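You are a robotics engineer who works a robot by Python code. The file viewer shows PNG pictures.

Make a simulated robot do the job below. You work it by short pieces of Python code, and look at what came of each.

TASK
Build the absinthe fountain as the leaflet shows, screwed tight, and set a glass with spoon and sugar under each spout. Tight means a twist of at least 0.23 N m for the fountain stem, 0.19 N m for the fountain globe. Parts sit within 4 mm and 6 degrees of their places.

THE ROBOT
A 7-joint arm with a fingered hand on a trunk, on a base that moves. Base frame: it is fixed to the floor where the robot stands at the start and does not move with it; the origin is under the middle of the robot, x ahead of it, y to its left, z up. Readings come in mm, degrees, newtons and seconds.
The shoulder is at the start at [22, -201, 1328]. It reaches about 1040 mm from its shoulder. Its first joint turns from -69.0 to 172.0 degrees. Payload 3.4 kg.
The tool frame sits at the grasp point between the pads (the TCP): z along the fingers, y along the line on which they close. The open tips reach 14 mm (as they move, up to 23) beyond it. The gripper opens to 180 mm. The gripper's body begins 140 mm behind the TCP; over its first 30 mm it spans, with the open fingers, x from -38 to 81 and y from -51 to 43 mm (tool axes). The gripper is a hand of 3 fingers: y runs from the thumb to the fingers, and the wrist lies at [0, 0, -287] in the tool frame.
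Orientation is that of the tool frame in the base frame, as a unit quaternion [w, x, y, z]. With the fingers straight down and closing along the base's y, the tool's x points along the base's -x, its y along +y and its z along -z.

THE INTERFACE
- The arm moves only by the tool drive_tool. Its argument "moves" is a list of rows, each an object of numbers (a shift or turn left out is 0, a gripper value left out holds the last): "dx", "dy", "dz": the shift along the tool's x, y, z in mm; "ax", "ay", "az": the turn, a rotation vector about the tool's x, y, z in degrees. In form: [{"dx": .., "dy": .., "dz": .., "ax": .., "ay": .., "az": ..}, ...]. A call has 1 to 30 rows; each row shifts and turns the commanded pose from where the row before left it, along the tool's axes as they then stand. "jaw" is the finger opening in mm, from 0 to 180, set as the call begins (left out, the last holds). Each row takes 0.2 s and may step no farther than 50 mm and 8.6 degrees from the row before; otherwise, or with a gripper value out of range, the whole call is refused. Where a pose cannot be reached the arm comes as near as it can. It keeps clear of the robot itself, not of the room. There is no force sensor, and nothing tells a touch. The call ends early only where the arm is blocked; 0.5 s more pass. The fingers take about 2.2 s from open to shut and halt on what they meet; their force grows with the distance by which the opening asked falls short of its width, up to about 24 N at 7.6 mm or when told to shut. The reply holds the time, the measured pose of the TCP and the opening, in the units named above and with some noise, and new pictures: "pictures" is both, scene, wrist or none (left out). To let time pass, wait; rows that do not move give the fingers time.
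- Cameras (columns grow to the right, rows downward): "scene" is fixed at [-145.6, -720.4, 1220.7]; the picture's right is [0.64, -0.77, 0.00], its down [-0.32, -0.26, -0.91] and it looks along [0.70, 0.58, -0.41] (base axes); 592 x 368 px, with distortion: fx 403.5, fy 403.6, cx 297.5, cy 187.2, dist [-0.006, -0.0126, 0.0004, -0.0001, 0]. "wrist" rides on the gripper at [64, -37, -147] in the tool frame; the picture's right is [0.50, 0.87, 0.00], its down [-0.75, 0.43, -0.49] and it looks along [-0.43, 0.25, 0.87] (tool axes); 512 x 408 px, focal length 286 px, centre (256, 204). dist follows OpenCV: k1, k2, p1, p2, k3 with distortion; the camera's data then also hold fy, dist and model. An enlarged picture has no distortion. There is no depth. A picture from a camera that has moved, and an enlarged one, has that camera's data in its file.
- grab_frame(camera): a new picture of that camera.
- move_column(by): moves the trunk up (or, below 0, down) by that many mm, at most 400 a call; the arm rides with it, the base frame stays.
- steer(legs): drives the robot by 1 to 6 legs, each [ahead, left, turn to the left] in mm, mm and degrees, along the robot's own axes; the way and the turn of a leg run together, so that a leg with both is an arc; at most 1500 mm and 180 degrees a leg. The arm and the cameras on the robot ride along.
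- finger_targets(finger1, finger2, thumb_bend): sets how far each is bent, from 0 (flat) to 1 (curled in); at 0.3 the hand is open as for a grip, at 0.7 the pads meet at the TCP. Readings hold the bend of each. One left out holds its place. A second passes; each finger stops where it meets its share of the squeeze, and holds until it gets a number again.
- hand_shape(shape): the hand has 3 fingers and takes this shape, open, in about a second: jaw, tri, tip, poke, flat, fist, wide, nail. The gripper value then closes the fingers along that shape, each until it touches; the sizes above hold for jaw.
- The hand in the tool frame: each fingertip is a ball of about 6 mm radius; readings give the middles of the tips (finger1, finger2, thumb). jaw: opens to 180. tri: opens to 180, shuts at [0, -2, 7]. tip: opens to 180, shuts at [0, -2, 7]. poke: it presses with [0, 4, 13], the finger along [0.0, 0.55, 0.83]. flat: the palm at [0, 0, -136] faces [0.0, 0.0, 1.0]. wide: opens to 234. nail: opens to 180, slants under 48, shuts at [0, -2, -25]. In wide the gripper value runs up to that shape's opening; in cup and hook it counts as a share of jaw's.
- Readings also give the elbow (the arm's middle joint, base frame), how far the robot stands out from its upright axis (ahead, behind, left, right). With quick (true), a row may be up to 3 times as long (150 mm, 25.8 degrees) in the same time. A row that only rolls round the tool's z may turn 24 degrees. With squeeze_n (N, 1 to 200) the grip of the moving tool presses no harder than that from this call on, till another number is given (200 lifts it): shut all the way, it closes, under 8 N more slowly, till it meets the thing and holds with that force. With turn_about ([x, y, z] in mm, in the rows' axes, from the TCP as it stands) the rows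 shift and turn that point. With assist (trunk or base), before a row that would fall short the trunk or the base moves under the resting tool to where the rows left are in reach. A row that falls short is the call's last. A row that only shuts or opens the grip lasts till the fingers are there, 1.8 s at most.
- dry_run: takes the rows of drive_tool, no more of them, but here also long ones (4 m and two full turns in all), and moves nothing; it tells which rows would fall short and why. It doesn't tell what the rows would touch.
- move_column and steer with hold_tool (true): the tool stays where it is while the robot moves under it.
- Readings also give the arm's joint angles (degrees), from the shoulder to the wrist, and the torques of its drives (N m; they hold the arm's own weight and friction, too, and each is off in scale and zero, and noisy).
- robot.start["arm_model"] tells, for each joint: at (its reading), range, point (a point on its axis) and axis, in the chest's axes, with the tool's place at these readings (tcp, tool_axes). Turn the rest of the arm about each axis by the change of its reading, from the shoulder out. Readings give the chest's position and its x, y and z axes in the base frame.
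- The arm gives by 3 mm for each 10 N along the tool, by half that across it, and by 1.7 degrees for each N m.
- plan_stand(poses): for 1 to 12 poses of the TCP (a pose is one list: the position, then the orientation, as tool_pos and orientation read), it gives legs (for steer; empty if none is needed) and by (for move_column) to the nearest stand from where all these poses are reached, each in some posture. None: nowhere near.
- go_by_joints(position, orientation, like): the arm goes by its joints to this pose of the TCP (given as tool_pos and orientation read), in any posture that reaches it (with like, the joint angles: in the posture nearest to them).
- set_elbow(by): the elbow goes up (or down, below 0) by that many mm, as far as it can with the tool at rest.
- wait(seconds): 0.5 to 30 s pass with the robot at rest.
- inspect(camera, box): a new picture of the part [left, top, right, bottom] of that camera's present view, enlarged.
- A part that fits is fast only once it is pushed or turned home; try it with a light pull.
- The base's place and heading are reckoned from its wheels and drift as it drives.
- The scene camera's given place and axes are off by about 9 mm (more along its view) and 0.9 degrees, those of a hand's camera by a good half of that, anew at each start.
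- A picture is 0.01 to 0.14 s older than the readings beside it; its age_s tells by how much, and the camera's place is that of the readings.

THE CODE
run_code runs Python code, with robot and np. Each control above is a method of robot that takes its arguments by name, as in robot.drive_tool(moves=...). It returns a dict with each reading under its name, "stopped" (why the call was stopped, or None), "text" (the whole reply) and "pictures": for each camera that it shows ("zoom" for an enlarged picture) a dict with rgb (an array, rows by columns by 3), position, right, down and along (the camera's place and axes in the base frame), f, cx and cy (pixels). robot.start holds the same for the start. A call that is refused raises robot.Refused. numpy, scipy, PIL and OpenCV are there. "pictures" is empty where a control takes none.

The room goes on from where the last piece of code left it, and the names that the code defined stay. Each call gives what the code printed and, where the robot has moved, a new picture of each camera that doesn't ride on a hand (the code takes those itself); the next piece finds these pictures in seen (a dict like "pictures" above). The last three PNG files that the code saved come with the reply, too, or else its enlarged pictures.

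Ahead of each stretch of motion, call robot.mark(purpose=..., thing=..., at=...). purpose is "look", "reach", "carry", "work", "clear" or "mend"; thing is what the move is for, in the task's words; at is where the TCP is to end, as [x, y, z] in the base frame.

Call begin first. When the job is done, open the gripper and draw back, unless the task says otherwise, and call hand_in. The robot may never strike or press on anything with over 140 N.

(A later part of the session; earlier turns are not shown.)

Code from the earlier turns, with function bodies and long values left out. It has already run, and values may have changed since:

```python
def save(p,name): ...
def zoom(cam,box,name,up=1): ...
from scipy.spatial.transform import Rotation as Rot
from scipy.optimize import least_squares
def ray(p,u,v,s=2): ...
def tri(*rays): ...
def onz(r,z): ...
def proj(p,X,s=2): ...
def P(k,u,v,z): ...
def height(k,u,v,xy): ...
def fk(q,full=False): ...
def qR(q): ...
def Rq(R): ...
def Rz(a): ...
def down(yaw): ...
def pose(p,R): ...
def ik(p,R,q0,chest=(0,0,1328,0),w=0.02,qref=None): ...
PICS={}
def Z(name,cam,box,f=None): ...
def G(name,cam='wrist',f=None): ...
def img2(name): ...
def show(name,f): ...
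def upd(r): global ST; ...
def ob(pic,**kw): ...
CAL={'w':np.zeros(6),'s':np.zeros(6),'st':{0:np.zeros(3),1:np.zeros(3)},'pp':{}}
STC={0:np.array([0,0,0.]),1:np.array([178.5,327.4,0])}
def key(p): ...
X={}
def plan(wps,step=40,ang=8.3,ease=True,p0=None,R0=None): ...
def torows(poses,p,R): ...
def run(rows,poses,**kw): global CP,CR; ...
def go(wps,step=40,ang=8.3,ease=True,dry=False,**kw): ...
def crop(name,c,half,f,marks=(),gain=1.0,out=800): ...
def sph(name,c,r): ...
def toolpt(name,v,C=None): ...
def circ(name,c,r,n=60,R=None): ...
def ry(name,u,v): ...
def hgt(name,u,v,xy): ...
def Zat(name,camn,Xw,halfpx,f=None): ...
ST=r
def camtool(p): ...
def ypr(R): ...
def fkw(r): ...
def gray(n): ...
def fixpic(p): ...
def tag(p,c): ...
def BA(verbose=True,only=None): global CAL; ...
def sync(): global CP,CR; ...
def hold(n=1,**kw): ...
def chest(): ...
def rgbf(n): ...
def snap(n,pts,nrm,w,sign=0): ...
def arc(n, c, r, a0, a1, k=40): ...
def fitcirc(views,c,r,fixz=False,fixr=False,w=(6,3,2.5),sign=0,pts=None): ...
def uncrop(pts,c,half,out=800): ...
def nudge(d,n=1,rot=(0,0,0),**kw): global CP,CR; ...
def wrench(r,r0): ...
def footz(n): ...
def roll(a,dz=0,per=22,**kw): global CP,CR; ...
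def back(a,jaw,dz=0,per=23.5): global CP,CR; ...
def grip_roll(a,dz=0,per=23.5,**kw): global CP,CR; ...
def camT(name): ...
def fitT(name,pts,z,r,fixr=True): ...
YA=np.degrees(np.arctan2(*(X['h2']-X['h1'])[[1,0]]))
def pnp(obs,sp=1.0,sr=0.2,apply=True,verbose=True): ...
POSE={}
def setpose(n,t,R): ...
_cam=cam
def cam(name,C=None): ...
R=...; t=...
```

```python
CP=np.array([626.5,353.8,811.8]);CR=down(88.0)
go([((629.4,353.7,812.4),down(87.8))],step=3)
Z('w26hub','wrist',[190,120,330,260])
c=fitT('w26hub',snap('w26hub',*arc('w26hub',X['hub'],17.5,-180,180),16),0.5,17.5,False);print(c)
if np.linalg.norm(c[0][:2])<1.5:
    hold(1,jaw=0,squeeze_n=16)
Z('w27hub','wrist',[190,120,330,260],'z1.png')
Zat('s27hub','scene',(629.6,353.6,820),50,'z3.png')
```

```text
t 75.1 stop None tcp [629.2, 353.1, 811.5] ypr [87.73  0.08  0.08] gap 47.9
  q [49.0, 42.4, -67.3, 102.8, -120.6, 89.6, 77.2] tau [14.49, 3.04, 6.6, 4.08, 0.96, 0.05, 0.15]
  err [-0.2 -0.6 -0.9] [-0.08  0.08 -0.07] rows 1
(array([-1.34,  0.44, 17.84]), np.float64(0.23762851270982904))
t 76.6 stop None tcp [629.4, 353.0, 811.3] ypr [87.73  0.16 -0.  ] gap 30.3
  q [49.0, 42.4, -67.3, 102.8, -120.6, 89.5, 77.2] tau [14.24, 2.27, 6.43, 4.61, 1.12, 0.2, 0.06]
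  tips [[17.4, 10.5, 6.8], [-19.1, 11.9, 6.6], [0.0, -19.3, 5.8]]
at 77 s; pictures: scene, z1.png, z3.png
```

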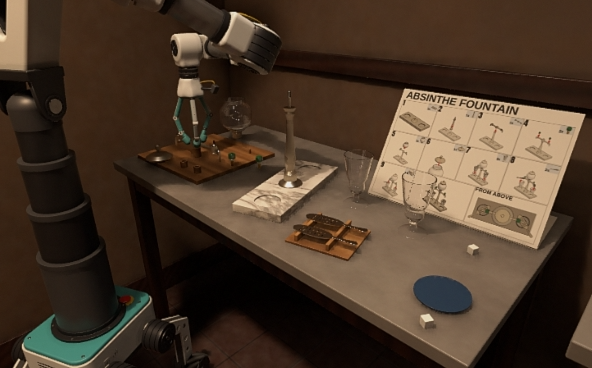

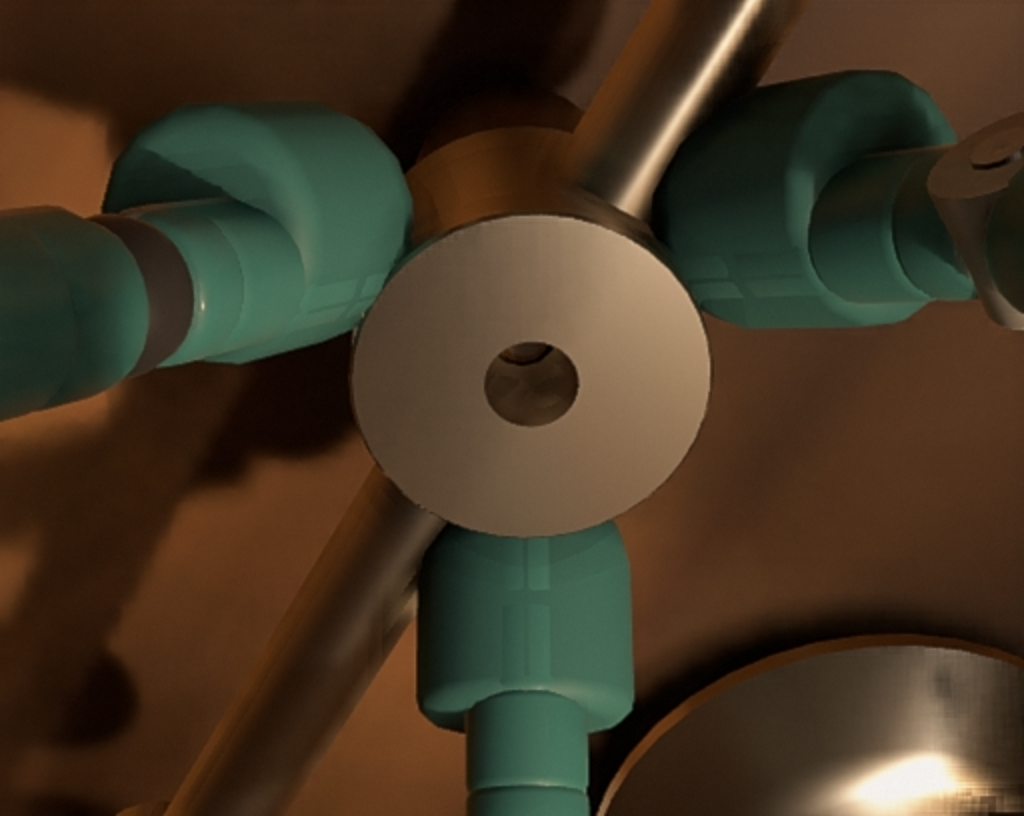

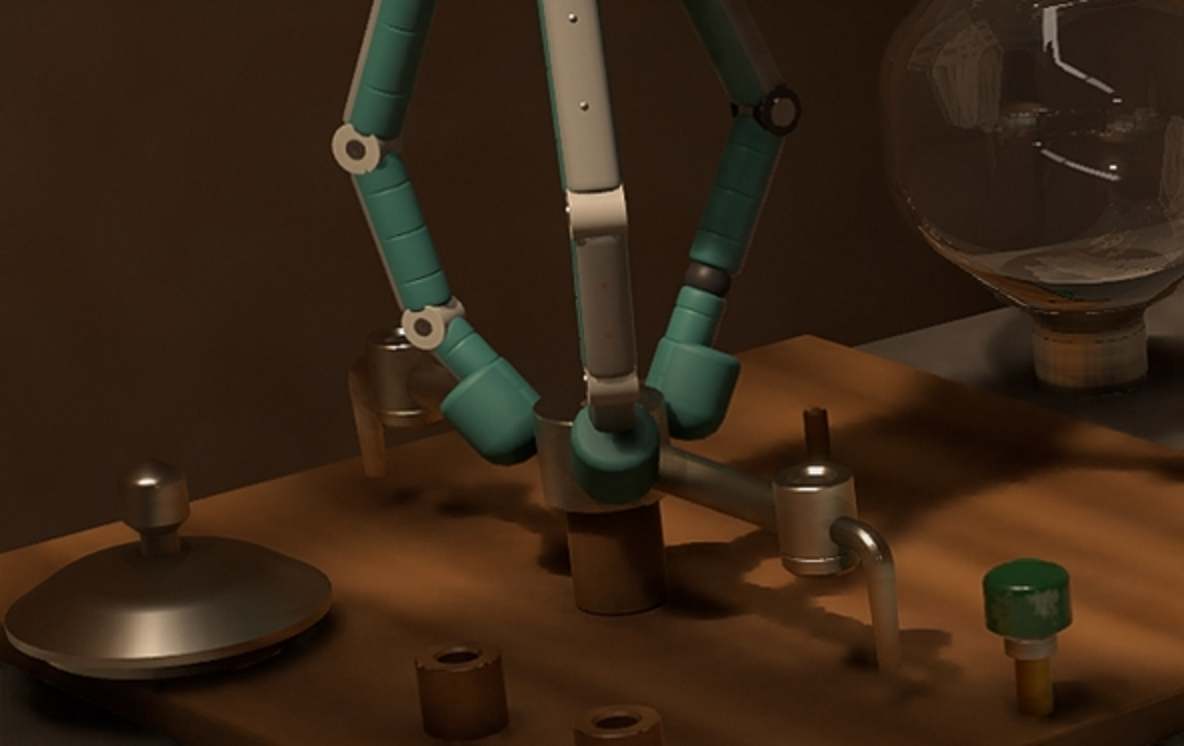

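```python
YB=11.7
R_free=ST
robot.mark(purpose='carry',thing='spout arm',at=[640.8,-42.4,999])
go([((629.4,353.7,845),down(87.8),11),((630,320,930),down(80),35),((639,40,1075),down(22)),((640.8,-42.4,1052),down(YB),18)],step=42)
r=hold(1)
G('w28full',f='z1.png');Z('w28hub','wrist',[190,120,330,260],'z2.png')
Zat('s28hub','scene',(640.8,-42.4,1020),50,'z3.png')
```

```text
t 81.6 stop None tcp [641.4, -44.0, 1050.3] ypr [11.82 -0.1  -0.13] gap 31.1
  q [50.5, 108.5, -55.5, 112.2, -81.1, 81.8, 105.5] tau [4.34, 8.83, 8.15, -1.2, 1.11, 0.22, 0.16]
  err [ 0.6 -1.6 -1.7] [-0.1  -0.13  0.12] rows 20
t 81.9 stop None tcp [641.6, -43.8, 1050.7] ypr [11.82 -0.1  -0.13] gap 31.1
  q [50.5, 108.5, -55.4, 112.2, -81.1, 81.9, 105.5] tau [4.4, 8.86, 7.63, -1.28, 1.06, 0.21, 0.07]
  tips [[17.8, 9.8, 7.4], [-18.9, 11.9, 6.5], [0.0, -19.3, 5.8]]
at 82 s; pictures: scene, z1.png, z2.png, z3.png
```

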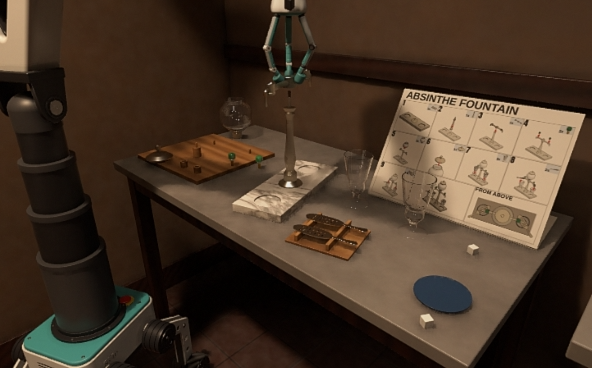

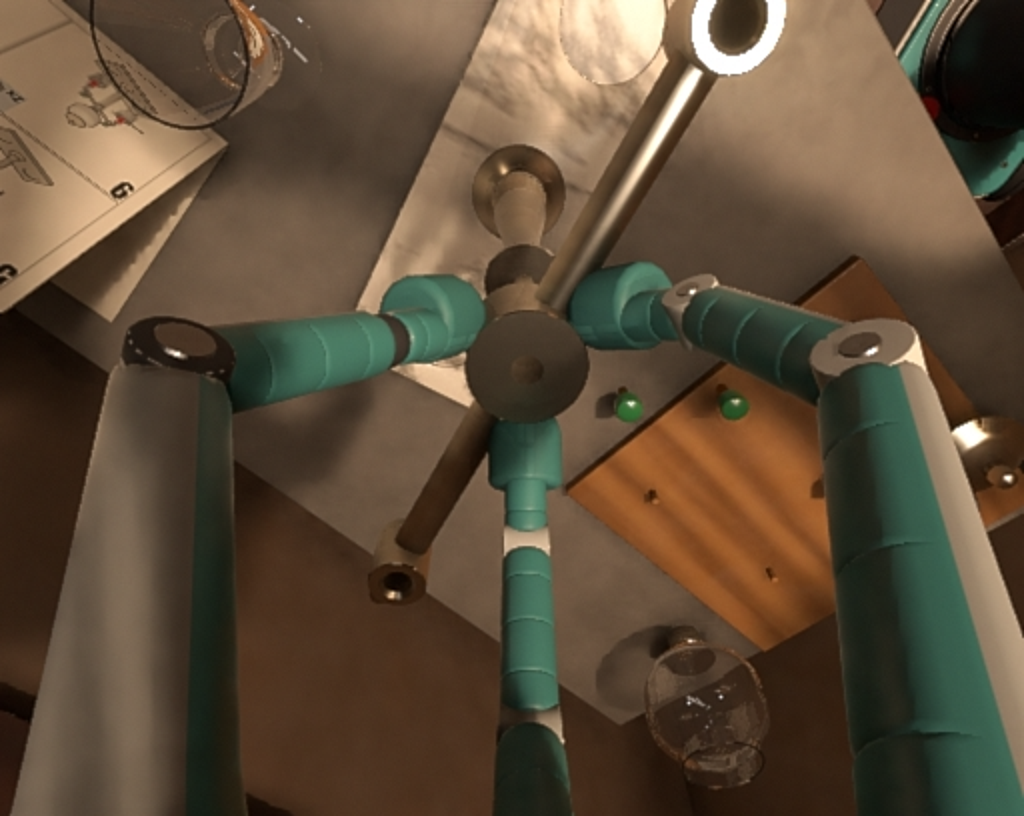

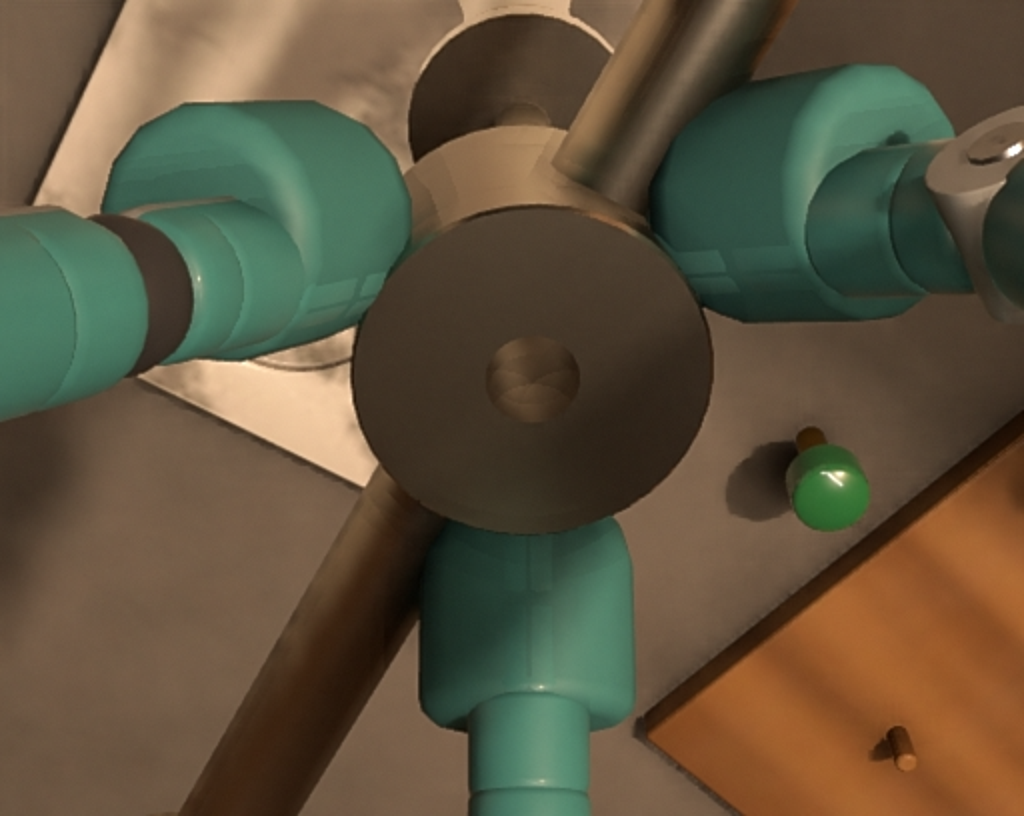

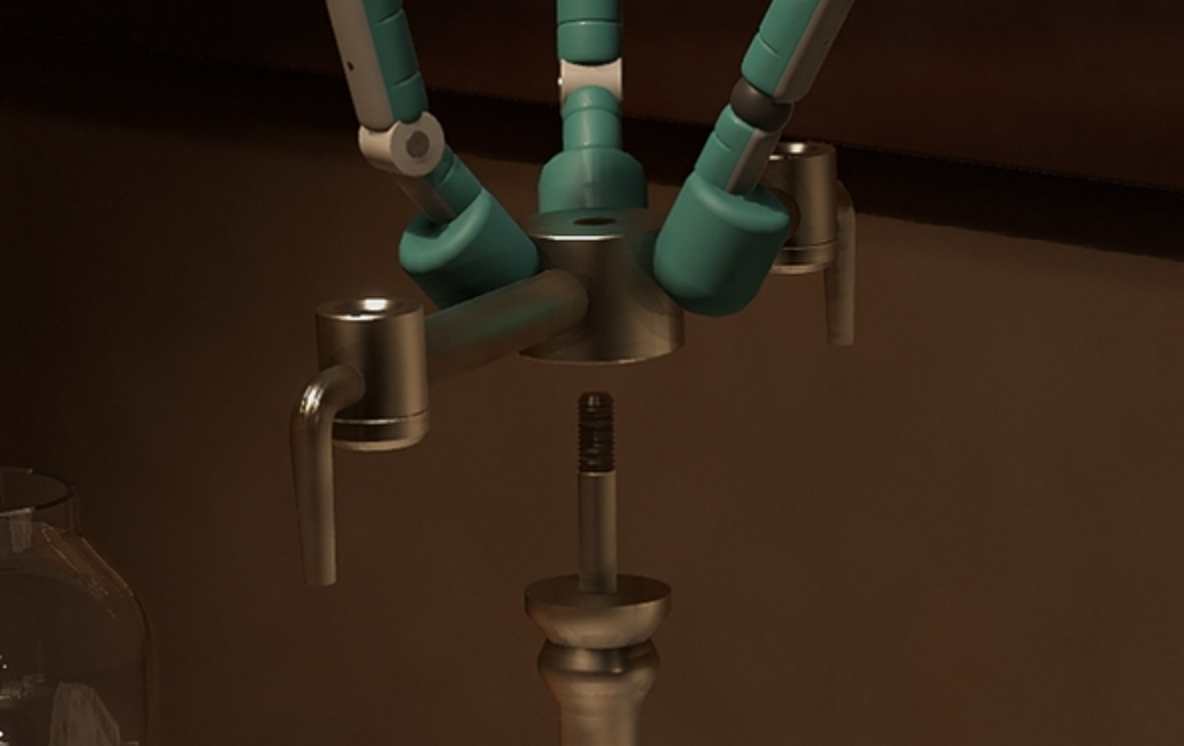

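```python
Z('w28a','wrist',[210,55,310,175],'z1.png');Z('w28h1','wrist',[325,0,410,60]);Z('w28h2','wrist',[160,255,240,320],'z2.png');Z('w28globe','wrist',[290,300,410,400]);Z('w28tray','wrist',[275,120,445,330])
crop('s28hub',(600,330),130,'z3.png',gain=2.0)
```

```text
at 82 s; pictures: z1.png, z2.png, z3.png
```

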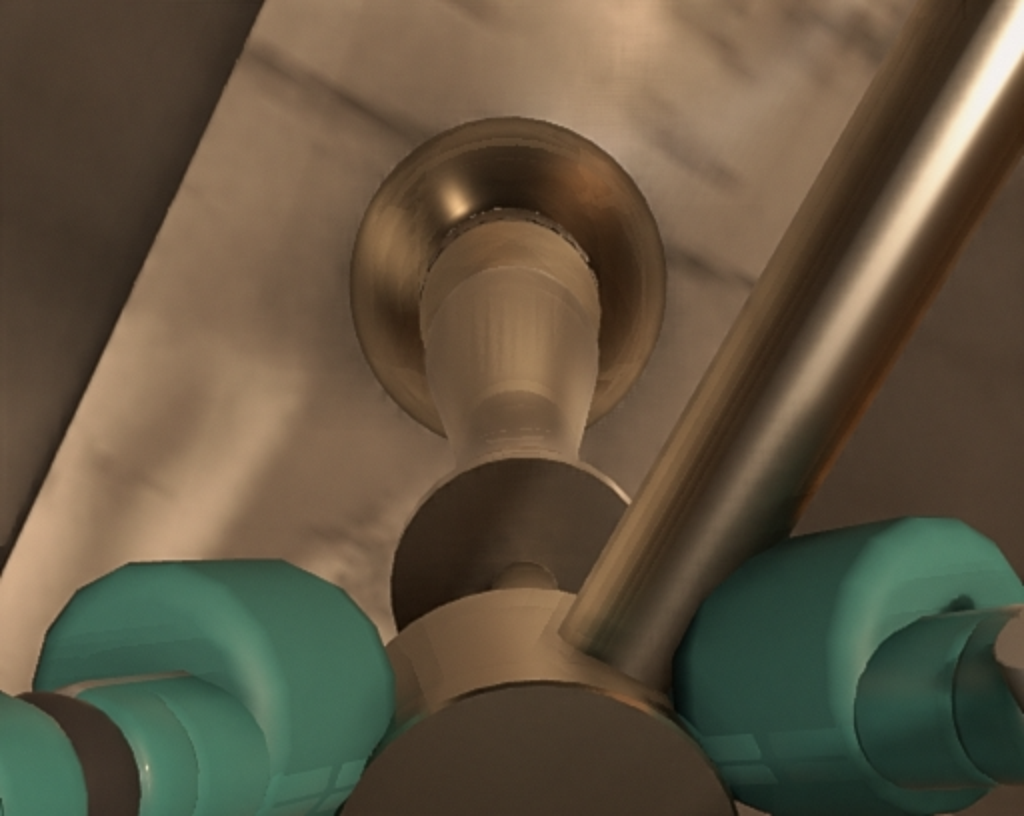

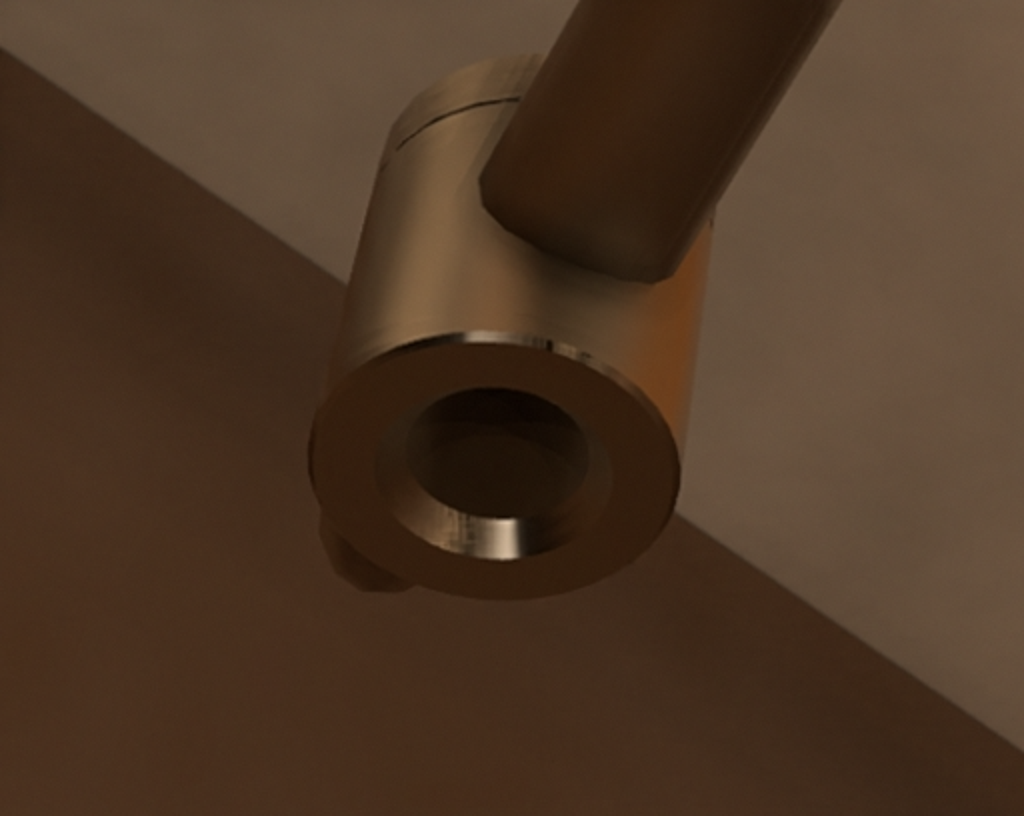

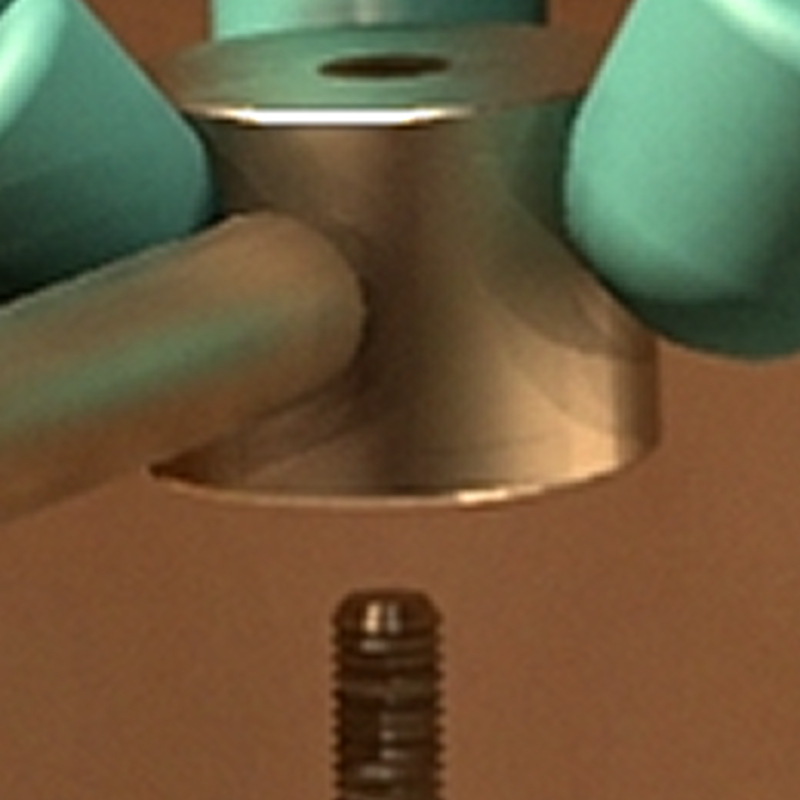

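```python
show('w28h1','z1.png');show('w28tray','z2.png');show('w28globe','z3.png')
```

```text
at 82 s; pictures: z1.png, z2.png, z3.png
```

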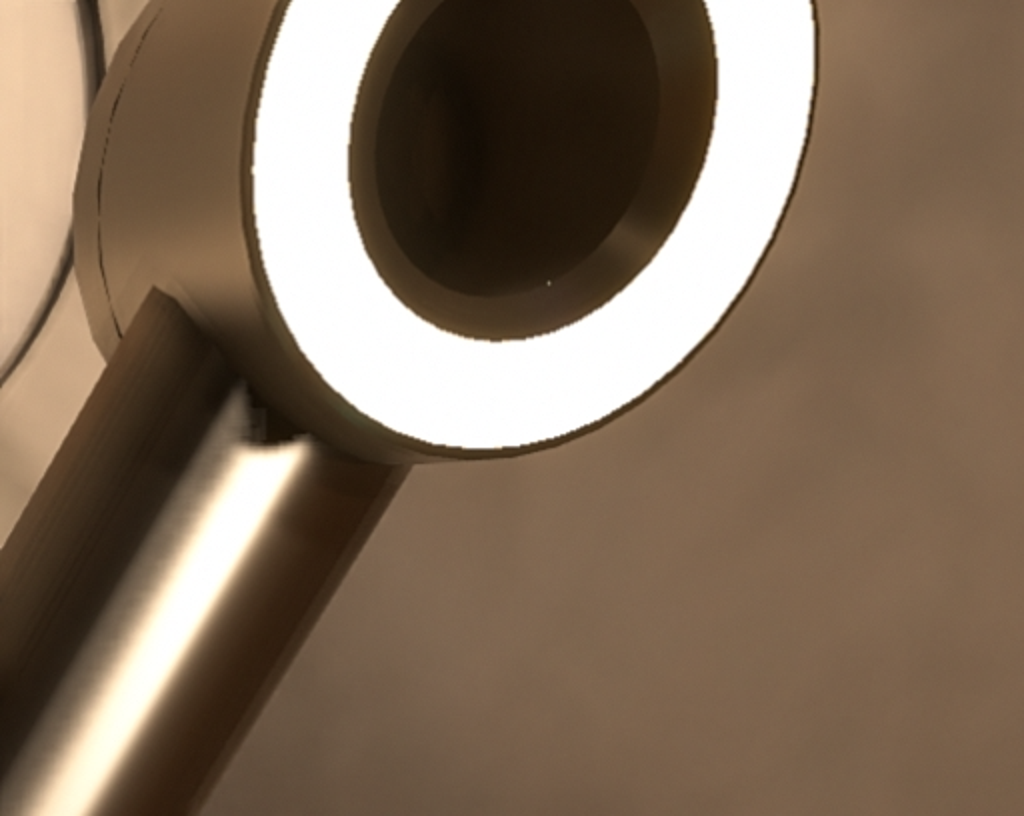

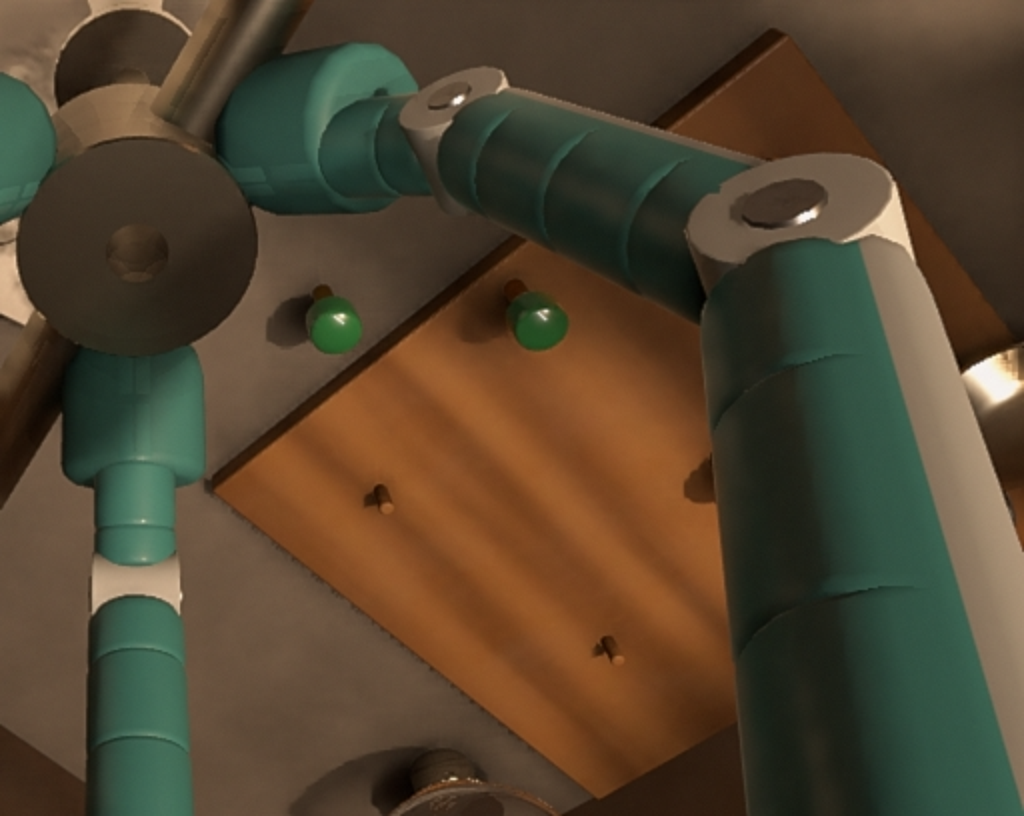

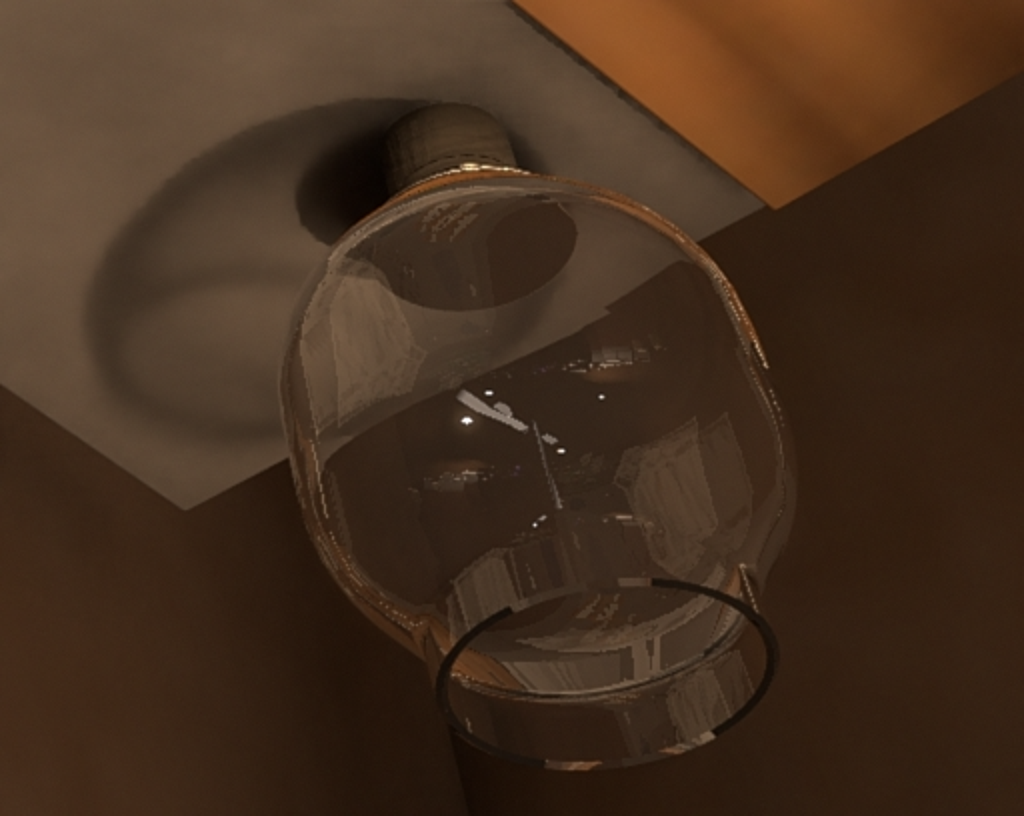

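```python
t,R=pnp([('w28a',(640.9,-42.4,761.7),(508,281)),('w28tray','tfr',(213,488)),('w28tray','tnr',(783,37)),('w28tray','peg1',(387,508)),('w28tray','peg2',(619,660)),('w28globe','tfl',(775,210))])
colc=fitcirc(None,[641,-42,973.4],16,fixz=True,w=(1,),pts=[('w28a',np.array([(520,459),(393,580),(398,628),(430,497),(470,467),(575,465),(620,500)]))])
print('collar scene',hgt('s28hub',598,591,colc[0]),'tip',hgt('s28hub',595.5,394,colc[0]))
H=tri(ry('w28hub',533,380),ry('s28hub',594.5,221.5));print('hubtop',H)
A1=tri(ry('w28h1',537,122),ry('s28hub',371,306));A2=tri(ry('w28h2',495,468),ry('s28hub',791,147));print(A1,A2)
d=A2[0]-A1[0];print('heading',np.degrees(np.arctan2(d[1],d[0])),'pitch',np.degrees(np.arctan2(d[2],np.hypot(*d[:2]))),np.linalg.norm(d))
e1=np.array([(520,588),(470,594),(430,612),(570,594),(395,645)]);e2=uncrop([(400,508),(280,500),(520,498),(620,472),(661,430),(165,475)],(600,330),130)
hb=fitcirc(None,H[0]-[0,0,26],17.8,fixr=True,w=(1,),pts=[('w28a',e1),('s28hub',e2)])
print(hgt('s28hub',321,583,A1[0][:2]-d[:2]/189*21),hgt('s28hub',842,344,A2[0][:2]+d[:2]/189*21))
```

```text
pnp tool [ 642.62  -42.28 1050.79] [11.93 -0.06 -0.26] d [ 1.06  2.43  0.37 -0.04 -0.01  0.12] res [-0.3  3.3  0.8  1.6  4.  -1.6 -0.2 -1.2 -0.7  0.4 -0.3 -0.2]
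circle [641.76 -41.76 973.4 ] 15.57 rms 1.3 9
collar scene (array([641.56, -41.53, 973.05]), np.float64(0.2158411216539136)) tip (array([ 641.54,  -41.51, 1015.17]), np.float64(0.2121913882316087))
hubtop (array([ 643.06,  -40.58, 1050.62]), [0.05, 0.05])
(array([ 550.31,  -62.63, 1048.52]), [0.33, 0.33]) (array([ 735.33,  -19.53, 1053.37]), [0.23, 0.23])
heading 13.114626147763005 pitch 1.4610763615536035 190.03214454137836
circle [ 643.66  -41.18 1024.56] 17.8 rms 2.28 13
(array([529.46, -67.12, 998.95]), np.float64(0.19399243895245985)) (array([ 757.9 ,  -17.35, 1006.14]), np.float64(0.23303137894555753))
at 82 s; pictures: none, as the robot has not moved
```

```python
dR=Rot.from_rotvec(np.radians([0.78,1.68,-1.4])).as_matrix()
p0=CP.copy();R1=dR@CR
go([(p0+[-1.35,-0.75,-4],R1,4),(p0+[-1.35,-0.75,-12],R1,4)],step=4,ease=False)
print(wrench(ST,R_free),ST['fingertips'])
G('w29full');Z('w29a','wrist',[210,55,310,175],'z1.png')
Zat('s29hub','scene',(640.8,-42.4,1020),50,'z3.png')
```

```text
t 83.3 stop None tcp [640.8, -45.6, 1039.7] ypr [10.11  1.39  1.16] gap 31.1
  q [49.7, 107.8, -56.6, 110.7, -80.3, 81.3, 105.9] tau [4.12, 9.14, 8.0, -1.15, 1.06, 0.2, 0.03]
  err [ 1.35 -2.45 -0.3 ] [ 0.09 -0.09 -0.2 ] rows 4
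(array([-3.15, 17.38, -1.13, -4.73, -0.95,  0.07]), array([-0.77,  4.15, -4.07])) [[17.8, 9.8, 7.4], [-18.9, 11.9, 6.5], [0.0, -19.3, 5.8]]
at 83 s; pictures: scene, z1.png, z3.png
```

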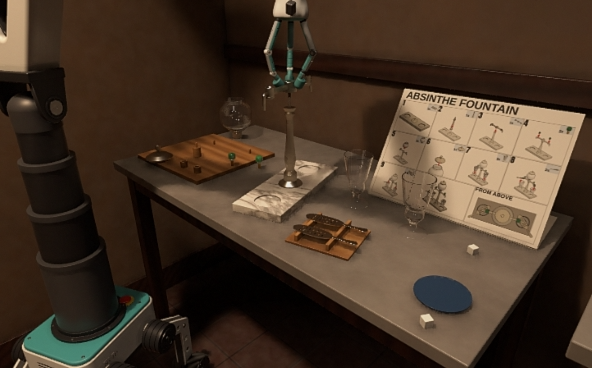

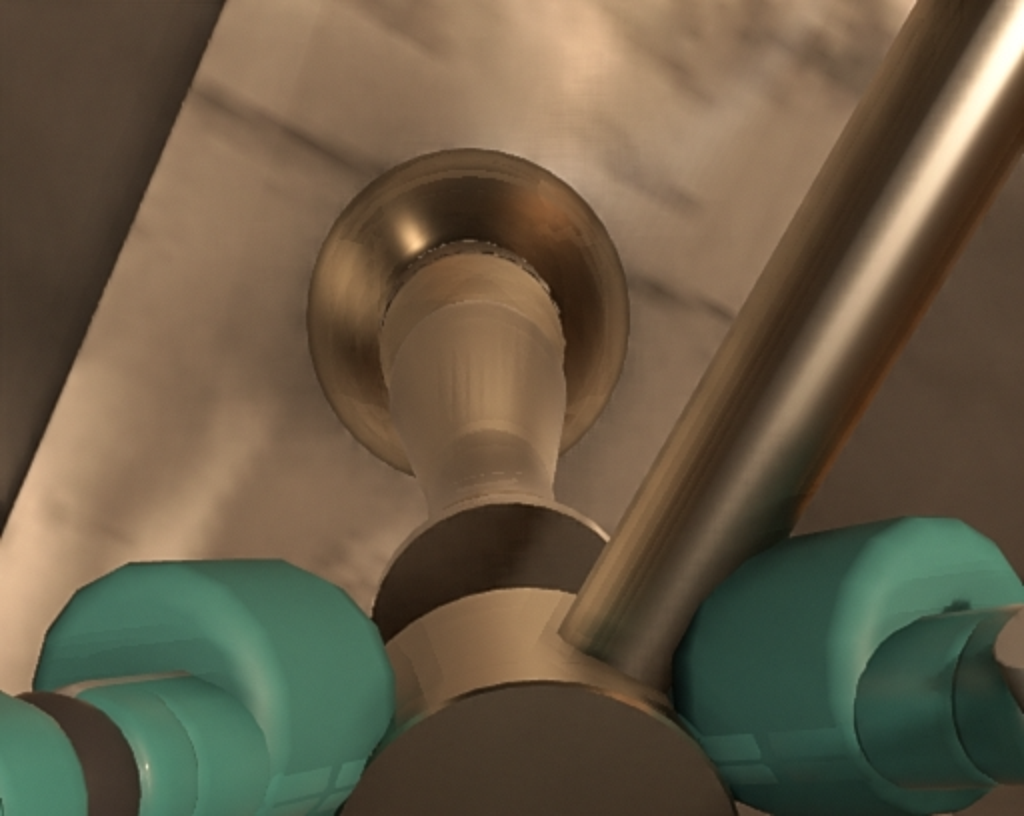

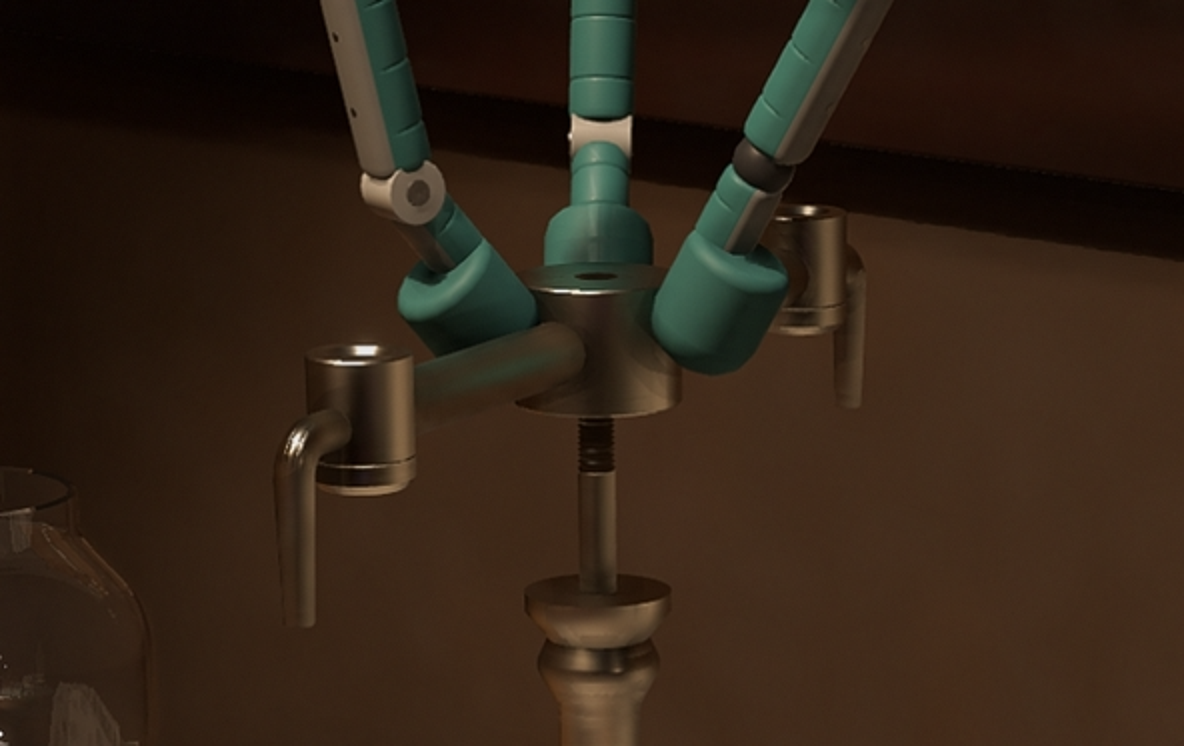

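```python
R_free=ST
go([(CP+[-0.2,0.2,-18],CR)],step=5,ease=False)
w=wrench(ST,R_free);print(w,ST['fingertips'])
if np.linalg.norm(w[1])<6:
    go([(CP+[0,0,-21.5],CR)],step=5)
    print(wrench(ST,R_free),ST['fingertips'])
G('w30full',f='z1.png')
Zat('s30hub','scene',(640.8,-42.4,990),50,'z3.png')
```

```text
t 84.5 stop None tcp [639.7, -41.7, 1021.5] ypr [10.11  1.39  1.16] gap 30.5
  q [48.7, 107.2, -58.3, 110.9, -81.3, 78.7, 106.2] tau [4.27, 9.52, 7.41, -1.05, 1.04, 0.07, 0.07]
  err [ 0.45  1.25 -0.5 ] [ 0.09 -0.09 -0.2 ] rows 4
(array([ 2.53,  1.35,  1.17, -0.53,  0.8 ,  0.06]), array([-0.19, -0.2 ,  1.09])) [[16.3, 9.5, 7.2], [-18.3, 11.2, 6.4], [0.4, -19.8, 7.3]]
t 86.1 stop None tcp [639.3, -43.2, 998.6] ypr [10.11  1.39  1.16] gap 31.0
  q [47.5, 106.5, -60.3, 110.8, -82.6, 75.8, 106.5] tau [4.38, 9.94, 7.13, -0.38, 1.04, 0.09, -0.01]
  err [ 0.05 -0.25 -1.9 ] [ 0.09 -0.09 -0.2 ] rows 6
(array([ 5.92,  1.69,  0.98, -0.69,  1.72, -0.01]), array([ 0.13, -0.37,  1.48])) [[17.5, 10.4, 7.5], [-18.3, 11.2, 6.4], [0.4, -19.8, 7.3]]
at 86 s; pictures: scene, z1.png, z3.png
```

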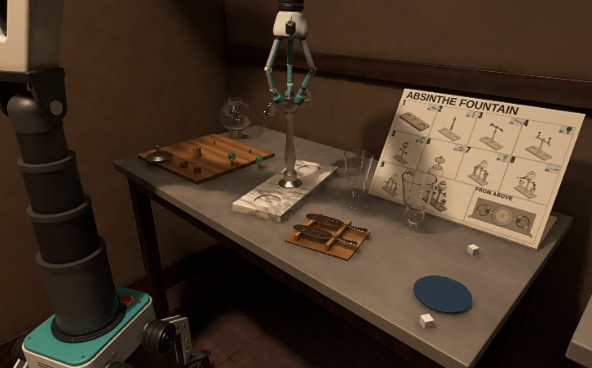

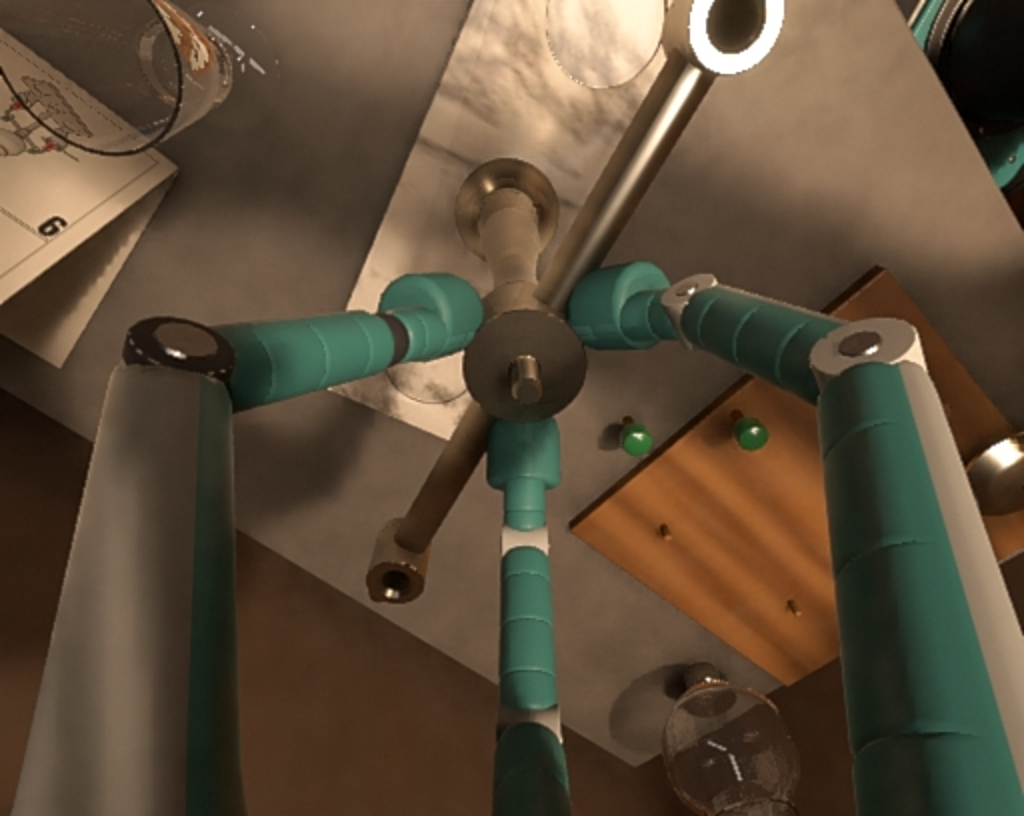

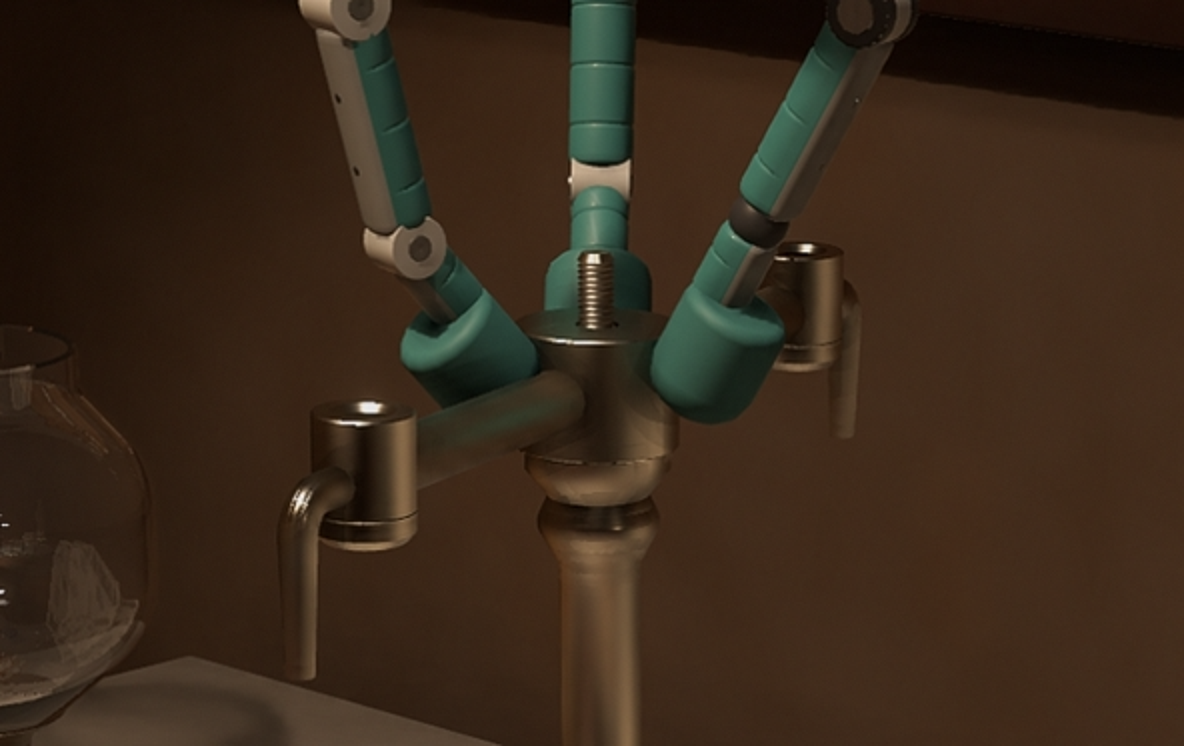

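```python
AXS=np.array([641.3,-41.9])
def armpose(n,near,far,z=999.7):
    out=[]
    for uv,sg in ((near,-1),(far,1)):
        o,d=ry(n,*uv)
        # intersect the ray's ground track with the circle of radius 95 about the axis
        a=d[:2]@d[:2];b=2*d[:2]@(o[:2]-AXS);c=(o[:2]-AXS)@(o[:2]-AXS)-95**2
        tt=(-b+sg*np.sqrt(b*b-4*a*c))/(2*a);Pq=o+tt*d;v=(Pq[:2]-AXS)*sg
        out.append((Pq,round(np.degrees(np.arctan2(v[1],v[0])),2)))
    return out
print(armpose('s30hub',(363,409),(807,249)))
print(hgt('s30hub',597,325,AXS),hgt('s30hub',595.5,255,AXS))
```

```text
[(array([ 548.2 ,  -60.81, 1000.94]), np.float64(11.48)), (array([734.82, -25.21, 999.68]), np.float64(10.12))]
(array([641.3 , -41.9 , 999.78]), np.float64(0.2134419820738777)) (array([ 641.21,  -41.79, 1014.59]), np.float64(0.2121586187459286))
at 86 s; pictures: none, as the robot has not moved
```

```python
robot.mark(purpose='work',thing='spout arm',at=[640,-42.5,997])
go([(CP+[0,0,-3.5],Rz(0.8)@CR)],step=2,ease=False)
print(wrench(ST,R_free),ST['fingertips'])
Zat('s31hub','scene',(640.8,-42.4,990),50,'z1.png')
robot.mark(purpose='clear',thing='spout arm',at=[640,-42.5,1050])
hold(1,jaw=56)
Zat('s32hub','scene',(640.8,-42.4,990),50,'z2.png')
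# taps
for n,obs in {'tapA':[('w2taps',331,145),('s7stem',226,216)],'tapB':[('w2taps',577,676),('s24hub',1027,575)]}.items():
    print(n,tri(*[ry(*o) for o in obs]))
```

```text
t 86.7 stop None tcp [640.6, -43.4, 998.5] ypr [11.03  1.4   1.06] gap 31.1
  q [47.5, 106.4, -60.4, 110.6, -82.6, 75.8, 105.5] tau [3.31, 9.83, 6.37, -0.8, 0.59, 0.08, 0.02]
  err [ 1.35 -0.45  1.5 ] [-0.01 -0.11 -0.08] rows 2
(array([ 5.24,  2.55,  3.65, -0.68,  1.65,  0.02]), array([-0.3 ,  0.54,  4.1 ])) [[17.5, 10.4, 7.5], [-18.3, 11.2, 6.4], [0.4, -19.8, 7.3]]
t 88.4 stop None tcp [639.8, -42.5, 996.5] ypr [11.26  1.52  0.96] gap 56.3
  q [47.3, 106.4, -60.6, 110.5, -82.6, 75.5, 105.4] tau [4.54, 9.65, 6.92, -0.3, 0.91, 0.08, 0.08]
  tips [[30.0, 17.1, 6.9], [-29.9, 17.4, 8.1], [0.5, -34.7, 7.6]]
tapA (array([705.3 , 141.35, 779.21]), [0.13, 0.13])
tapB (array([643.26, 197.19, 792.94]), [0.04, 0.04])
at 88 s; pictures: scene, z1.png, z2.png
```

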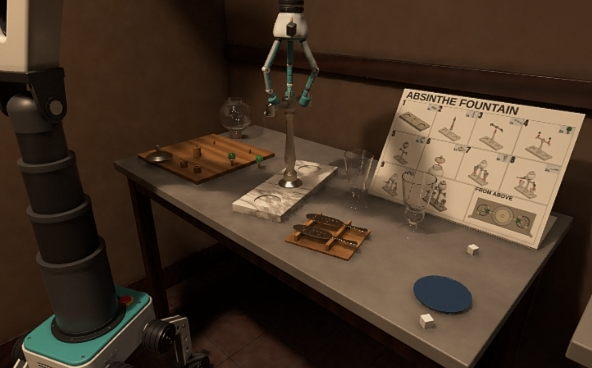

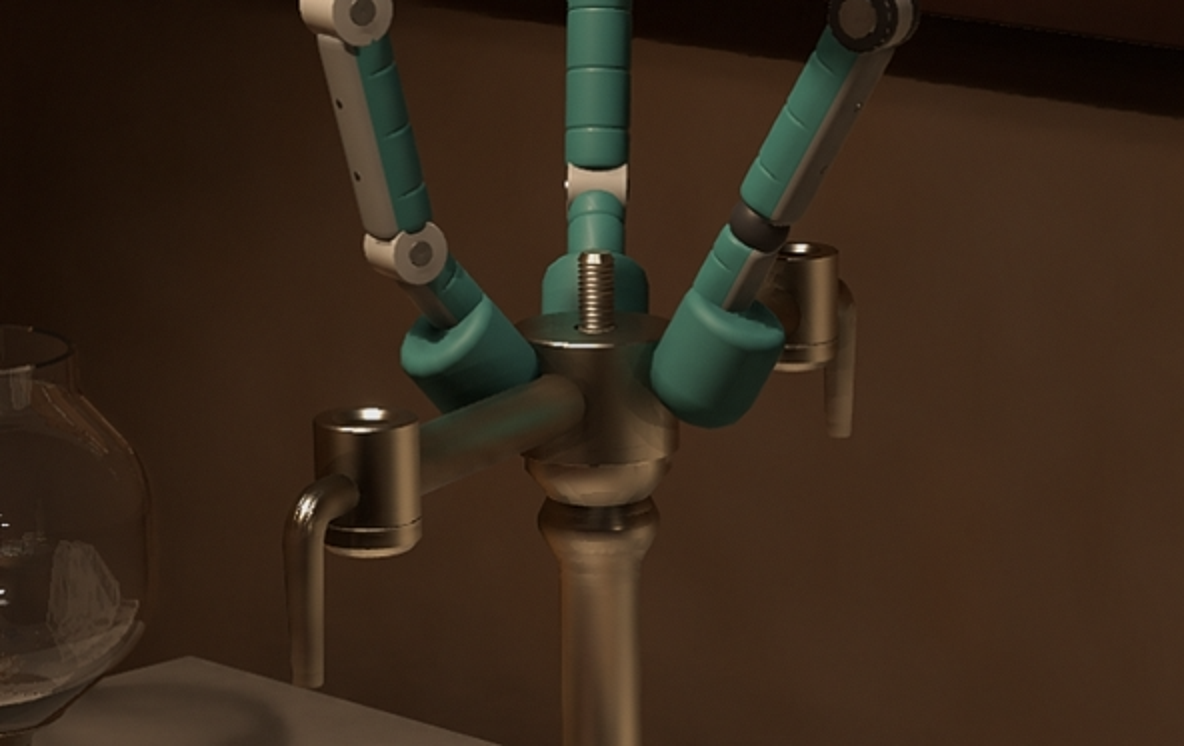

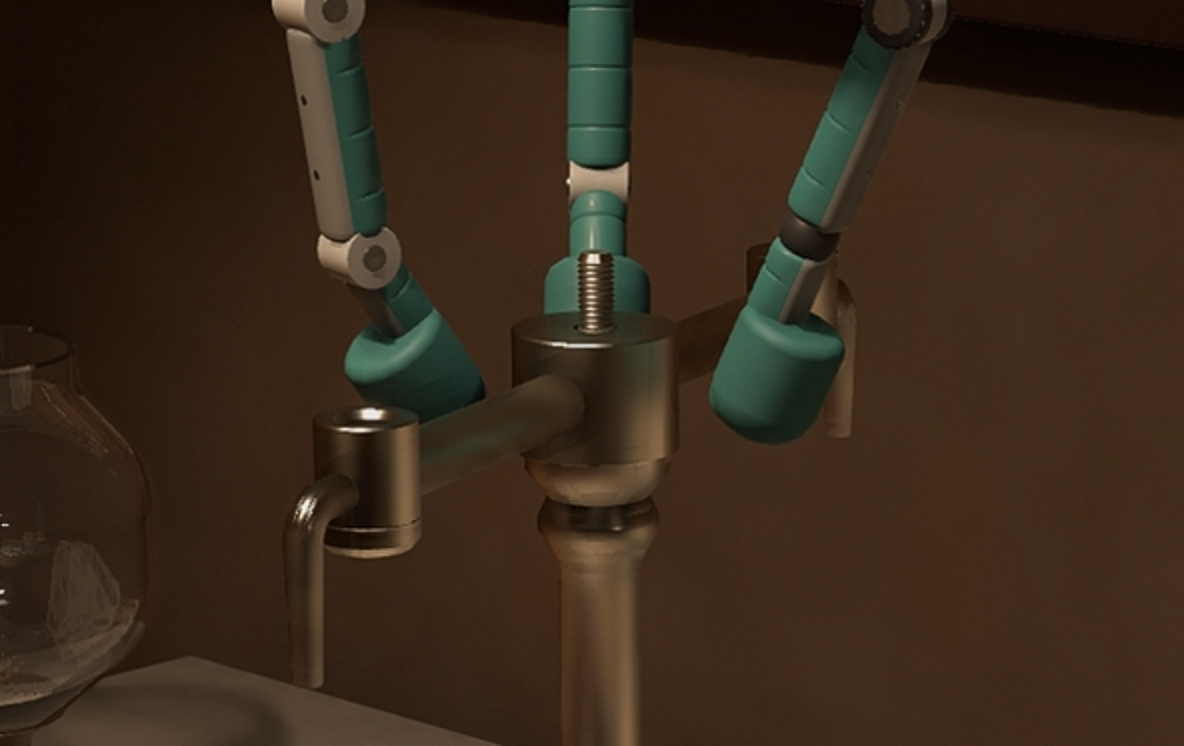

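```python
TA=np.array([705.3,141.35,779.2]);TB=np.array([643.3,197.2,792.9])
for n,q,w in [('top',(226,200),0),('cap top edge',(226,216),87),('cap bot',(227,264),87),('collar',(228,285),52),('pin bot',(231,350),34)]:
    Xp,mm=hgt('s7stem',*q,TA); print(n,Xp,round(w*mm,1))
robot.mark(purpose='reach',thing='green tap',at=[705.3,141.4,779])
go([((640,-42,1035),down(18),20),((660,50,1035),down(38)),((702,135,880),down(88)),((705.3,141.35,815),down(100),22)],step=42,jaw=44)
hold(1)
G('w33full');Z('w33tap','wrist',[200,100,320,220],'z1.png')
Zat('s33tap','scene',TA+[0,0,10],50,'z2.png')
```

```text
top [705.54 141.12 783.68] 0.0
cap top edge [705.4  141.25 779.21] 23.0
cap bot [705.17 141.48 765.72] 23.1
collar [705.18 141.47 759.77] 13.8
pin bot [705.18 141.47 741.22] 9.1
t 91.8 stop None tcp [708.3, 137.9, 815.5] ypr [99.98  0.    0.  ] gap 42.7
  q [42.3, 68.2, -60.9, 98.5, -109.4, 76.4, 38.8] tau [10.82, 7.99, 6.69, 3.06, 0.75, 0.03, 0.11]
  err [ 3.   -3.45  0.5 ] [ 0.    0.   -0.02] rows 15
t 92.5 stop None tcp [708.3, 137.9, 815.6] ypr [99.98  0.01 -0.16] gap 42.7
  q [42.3, 68.2, -60.9, 98.6, -109.4, 76.3, 38.9] tau [11.06, 8.44, 6.64, 2.79, 0.83, 0.03, 0.03]
  tips [[24.0, 13.7, 6.4], [-24.3, 14.0, 6.8], [1.0, -28.3, 8.0]]
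at 93 s; pictures: scene, z1.png, z2.png
```

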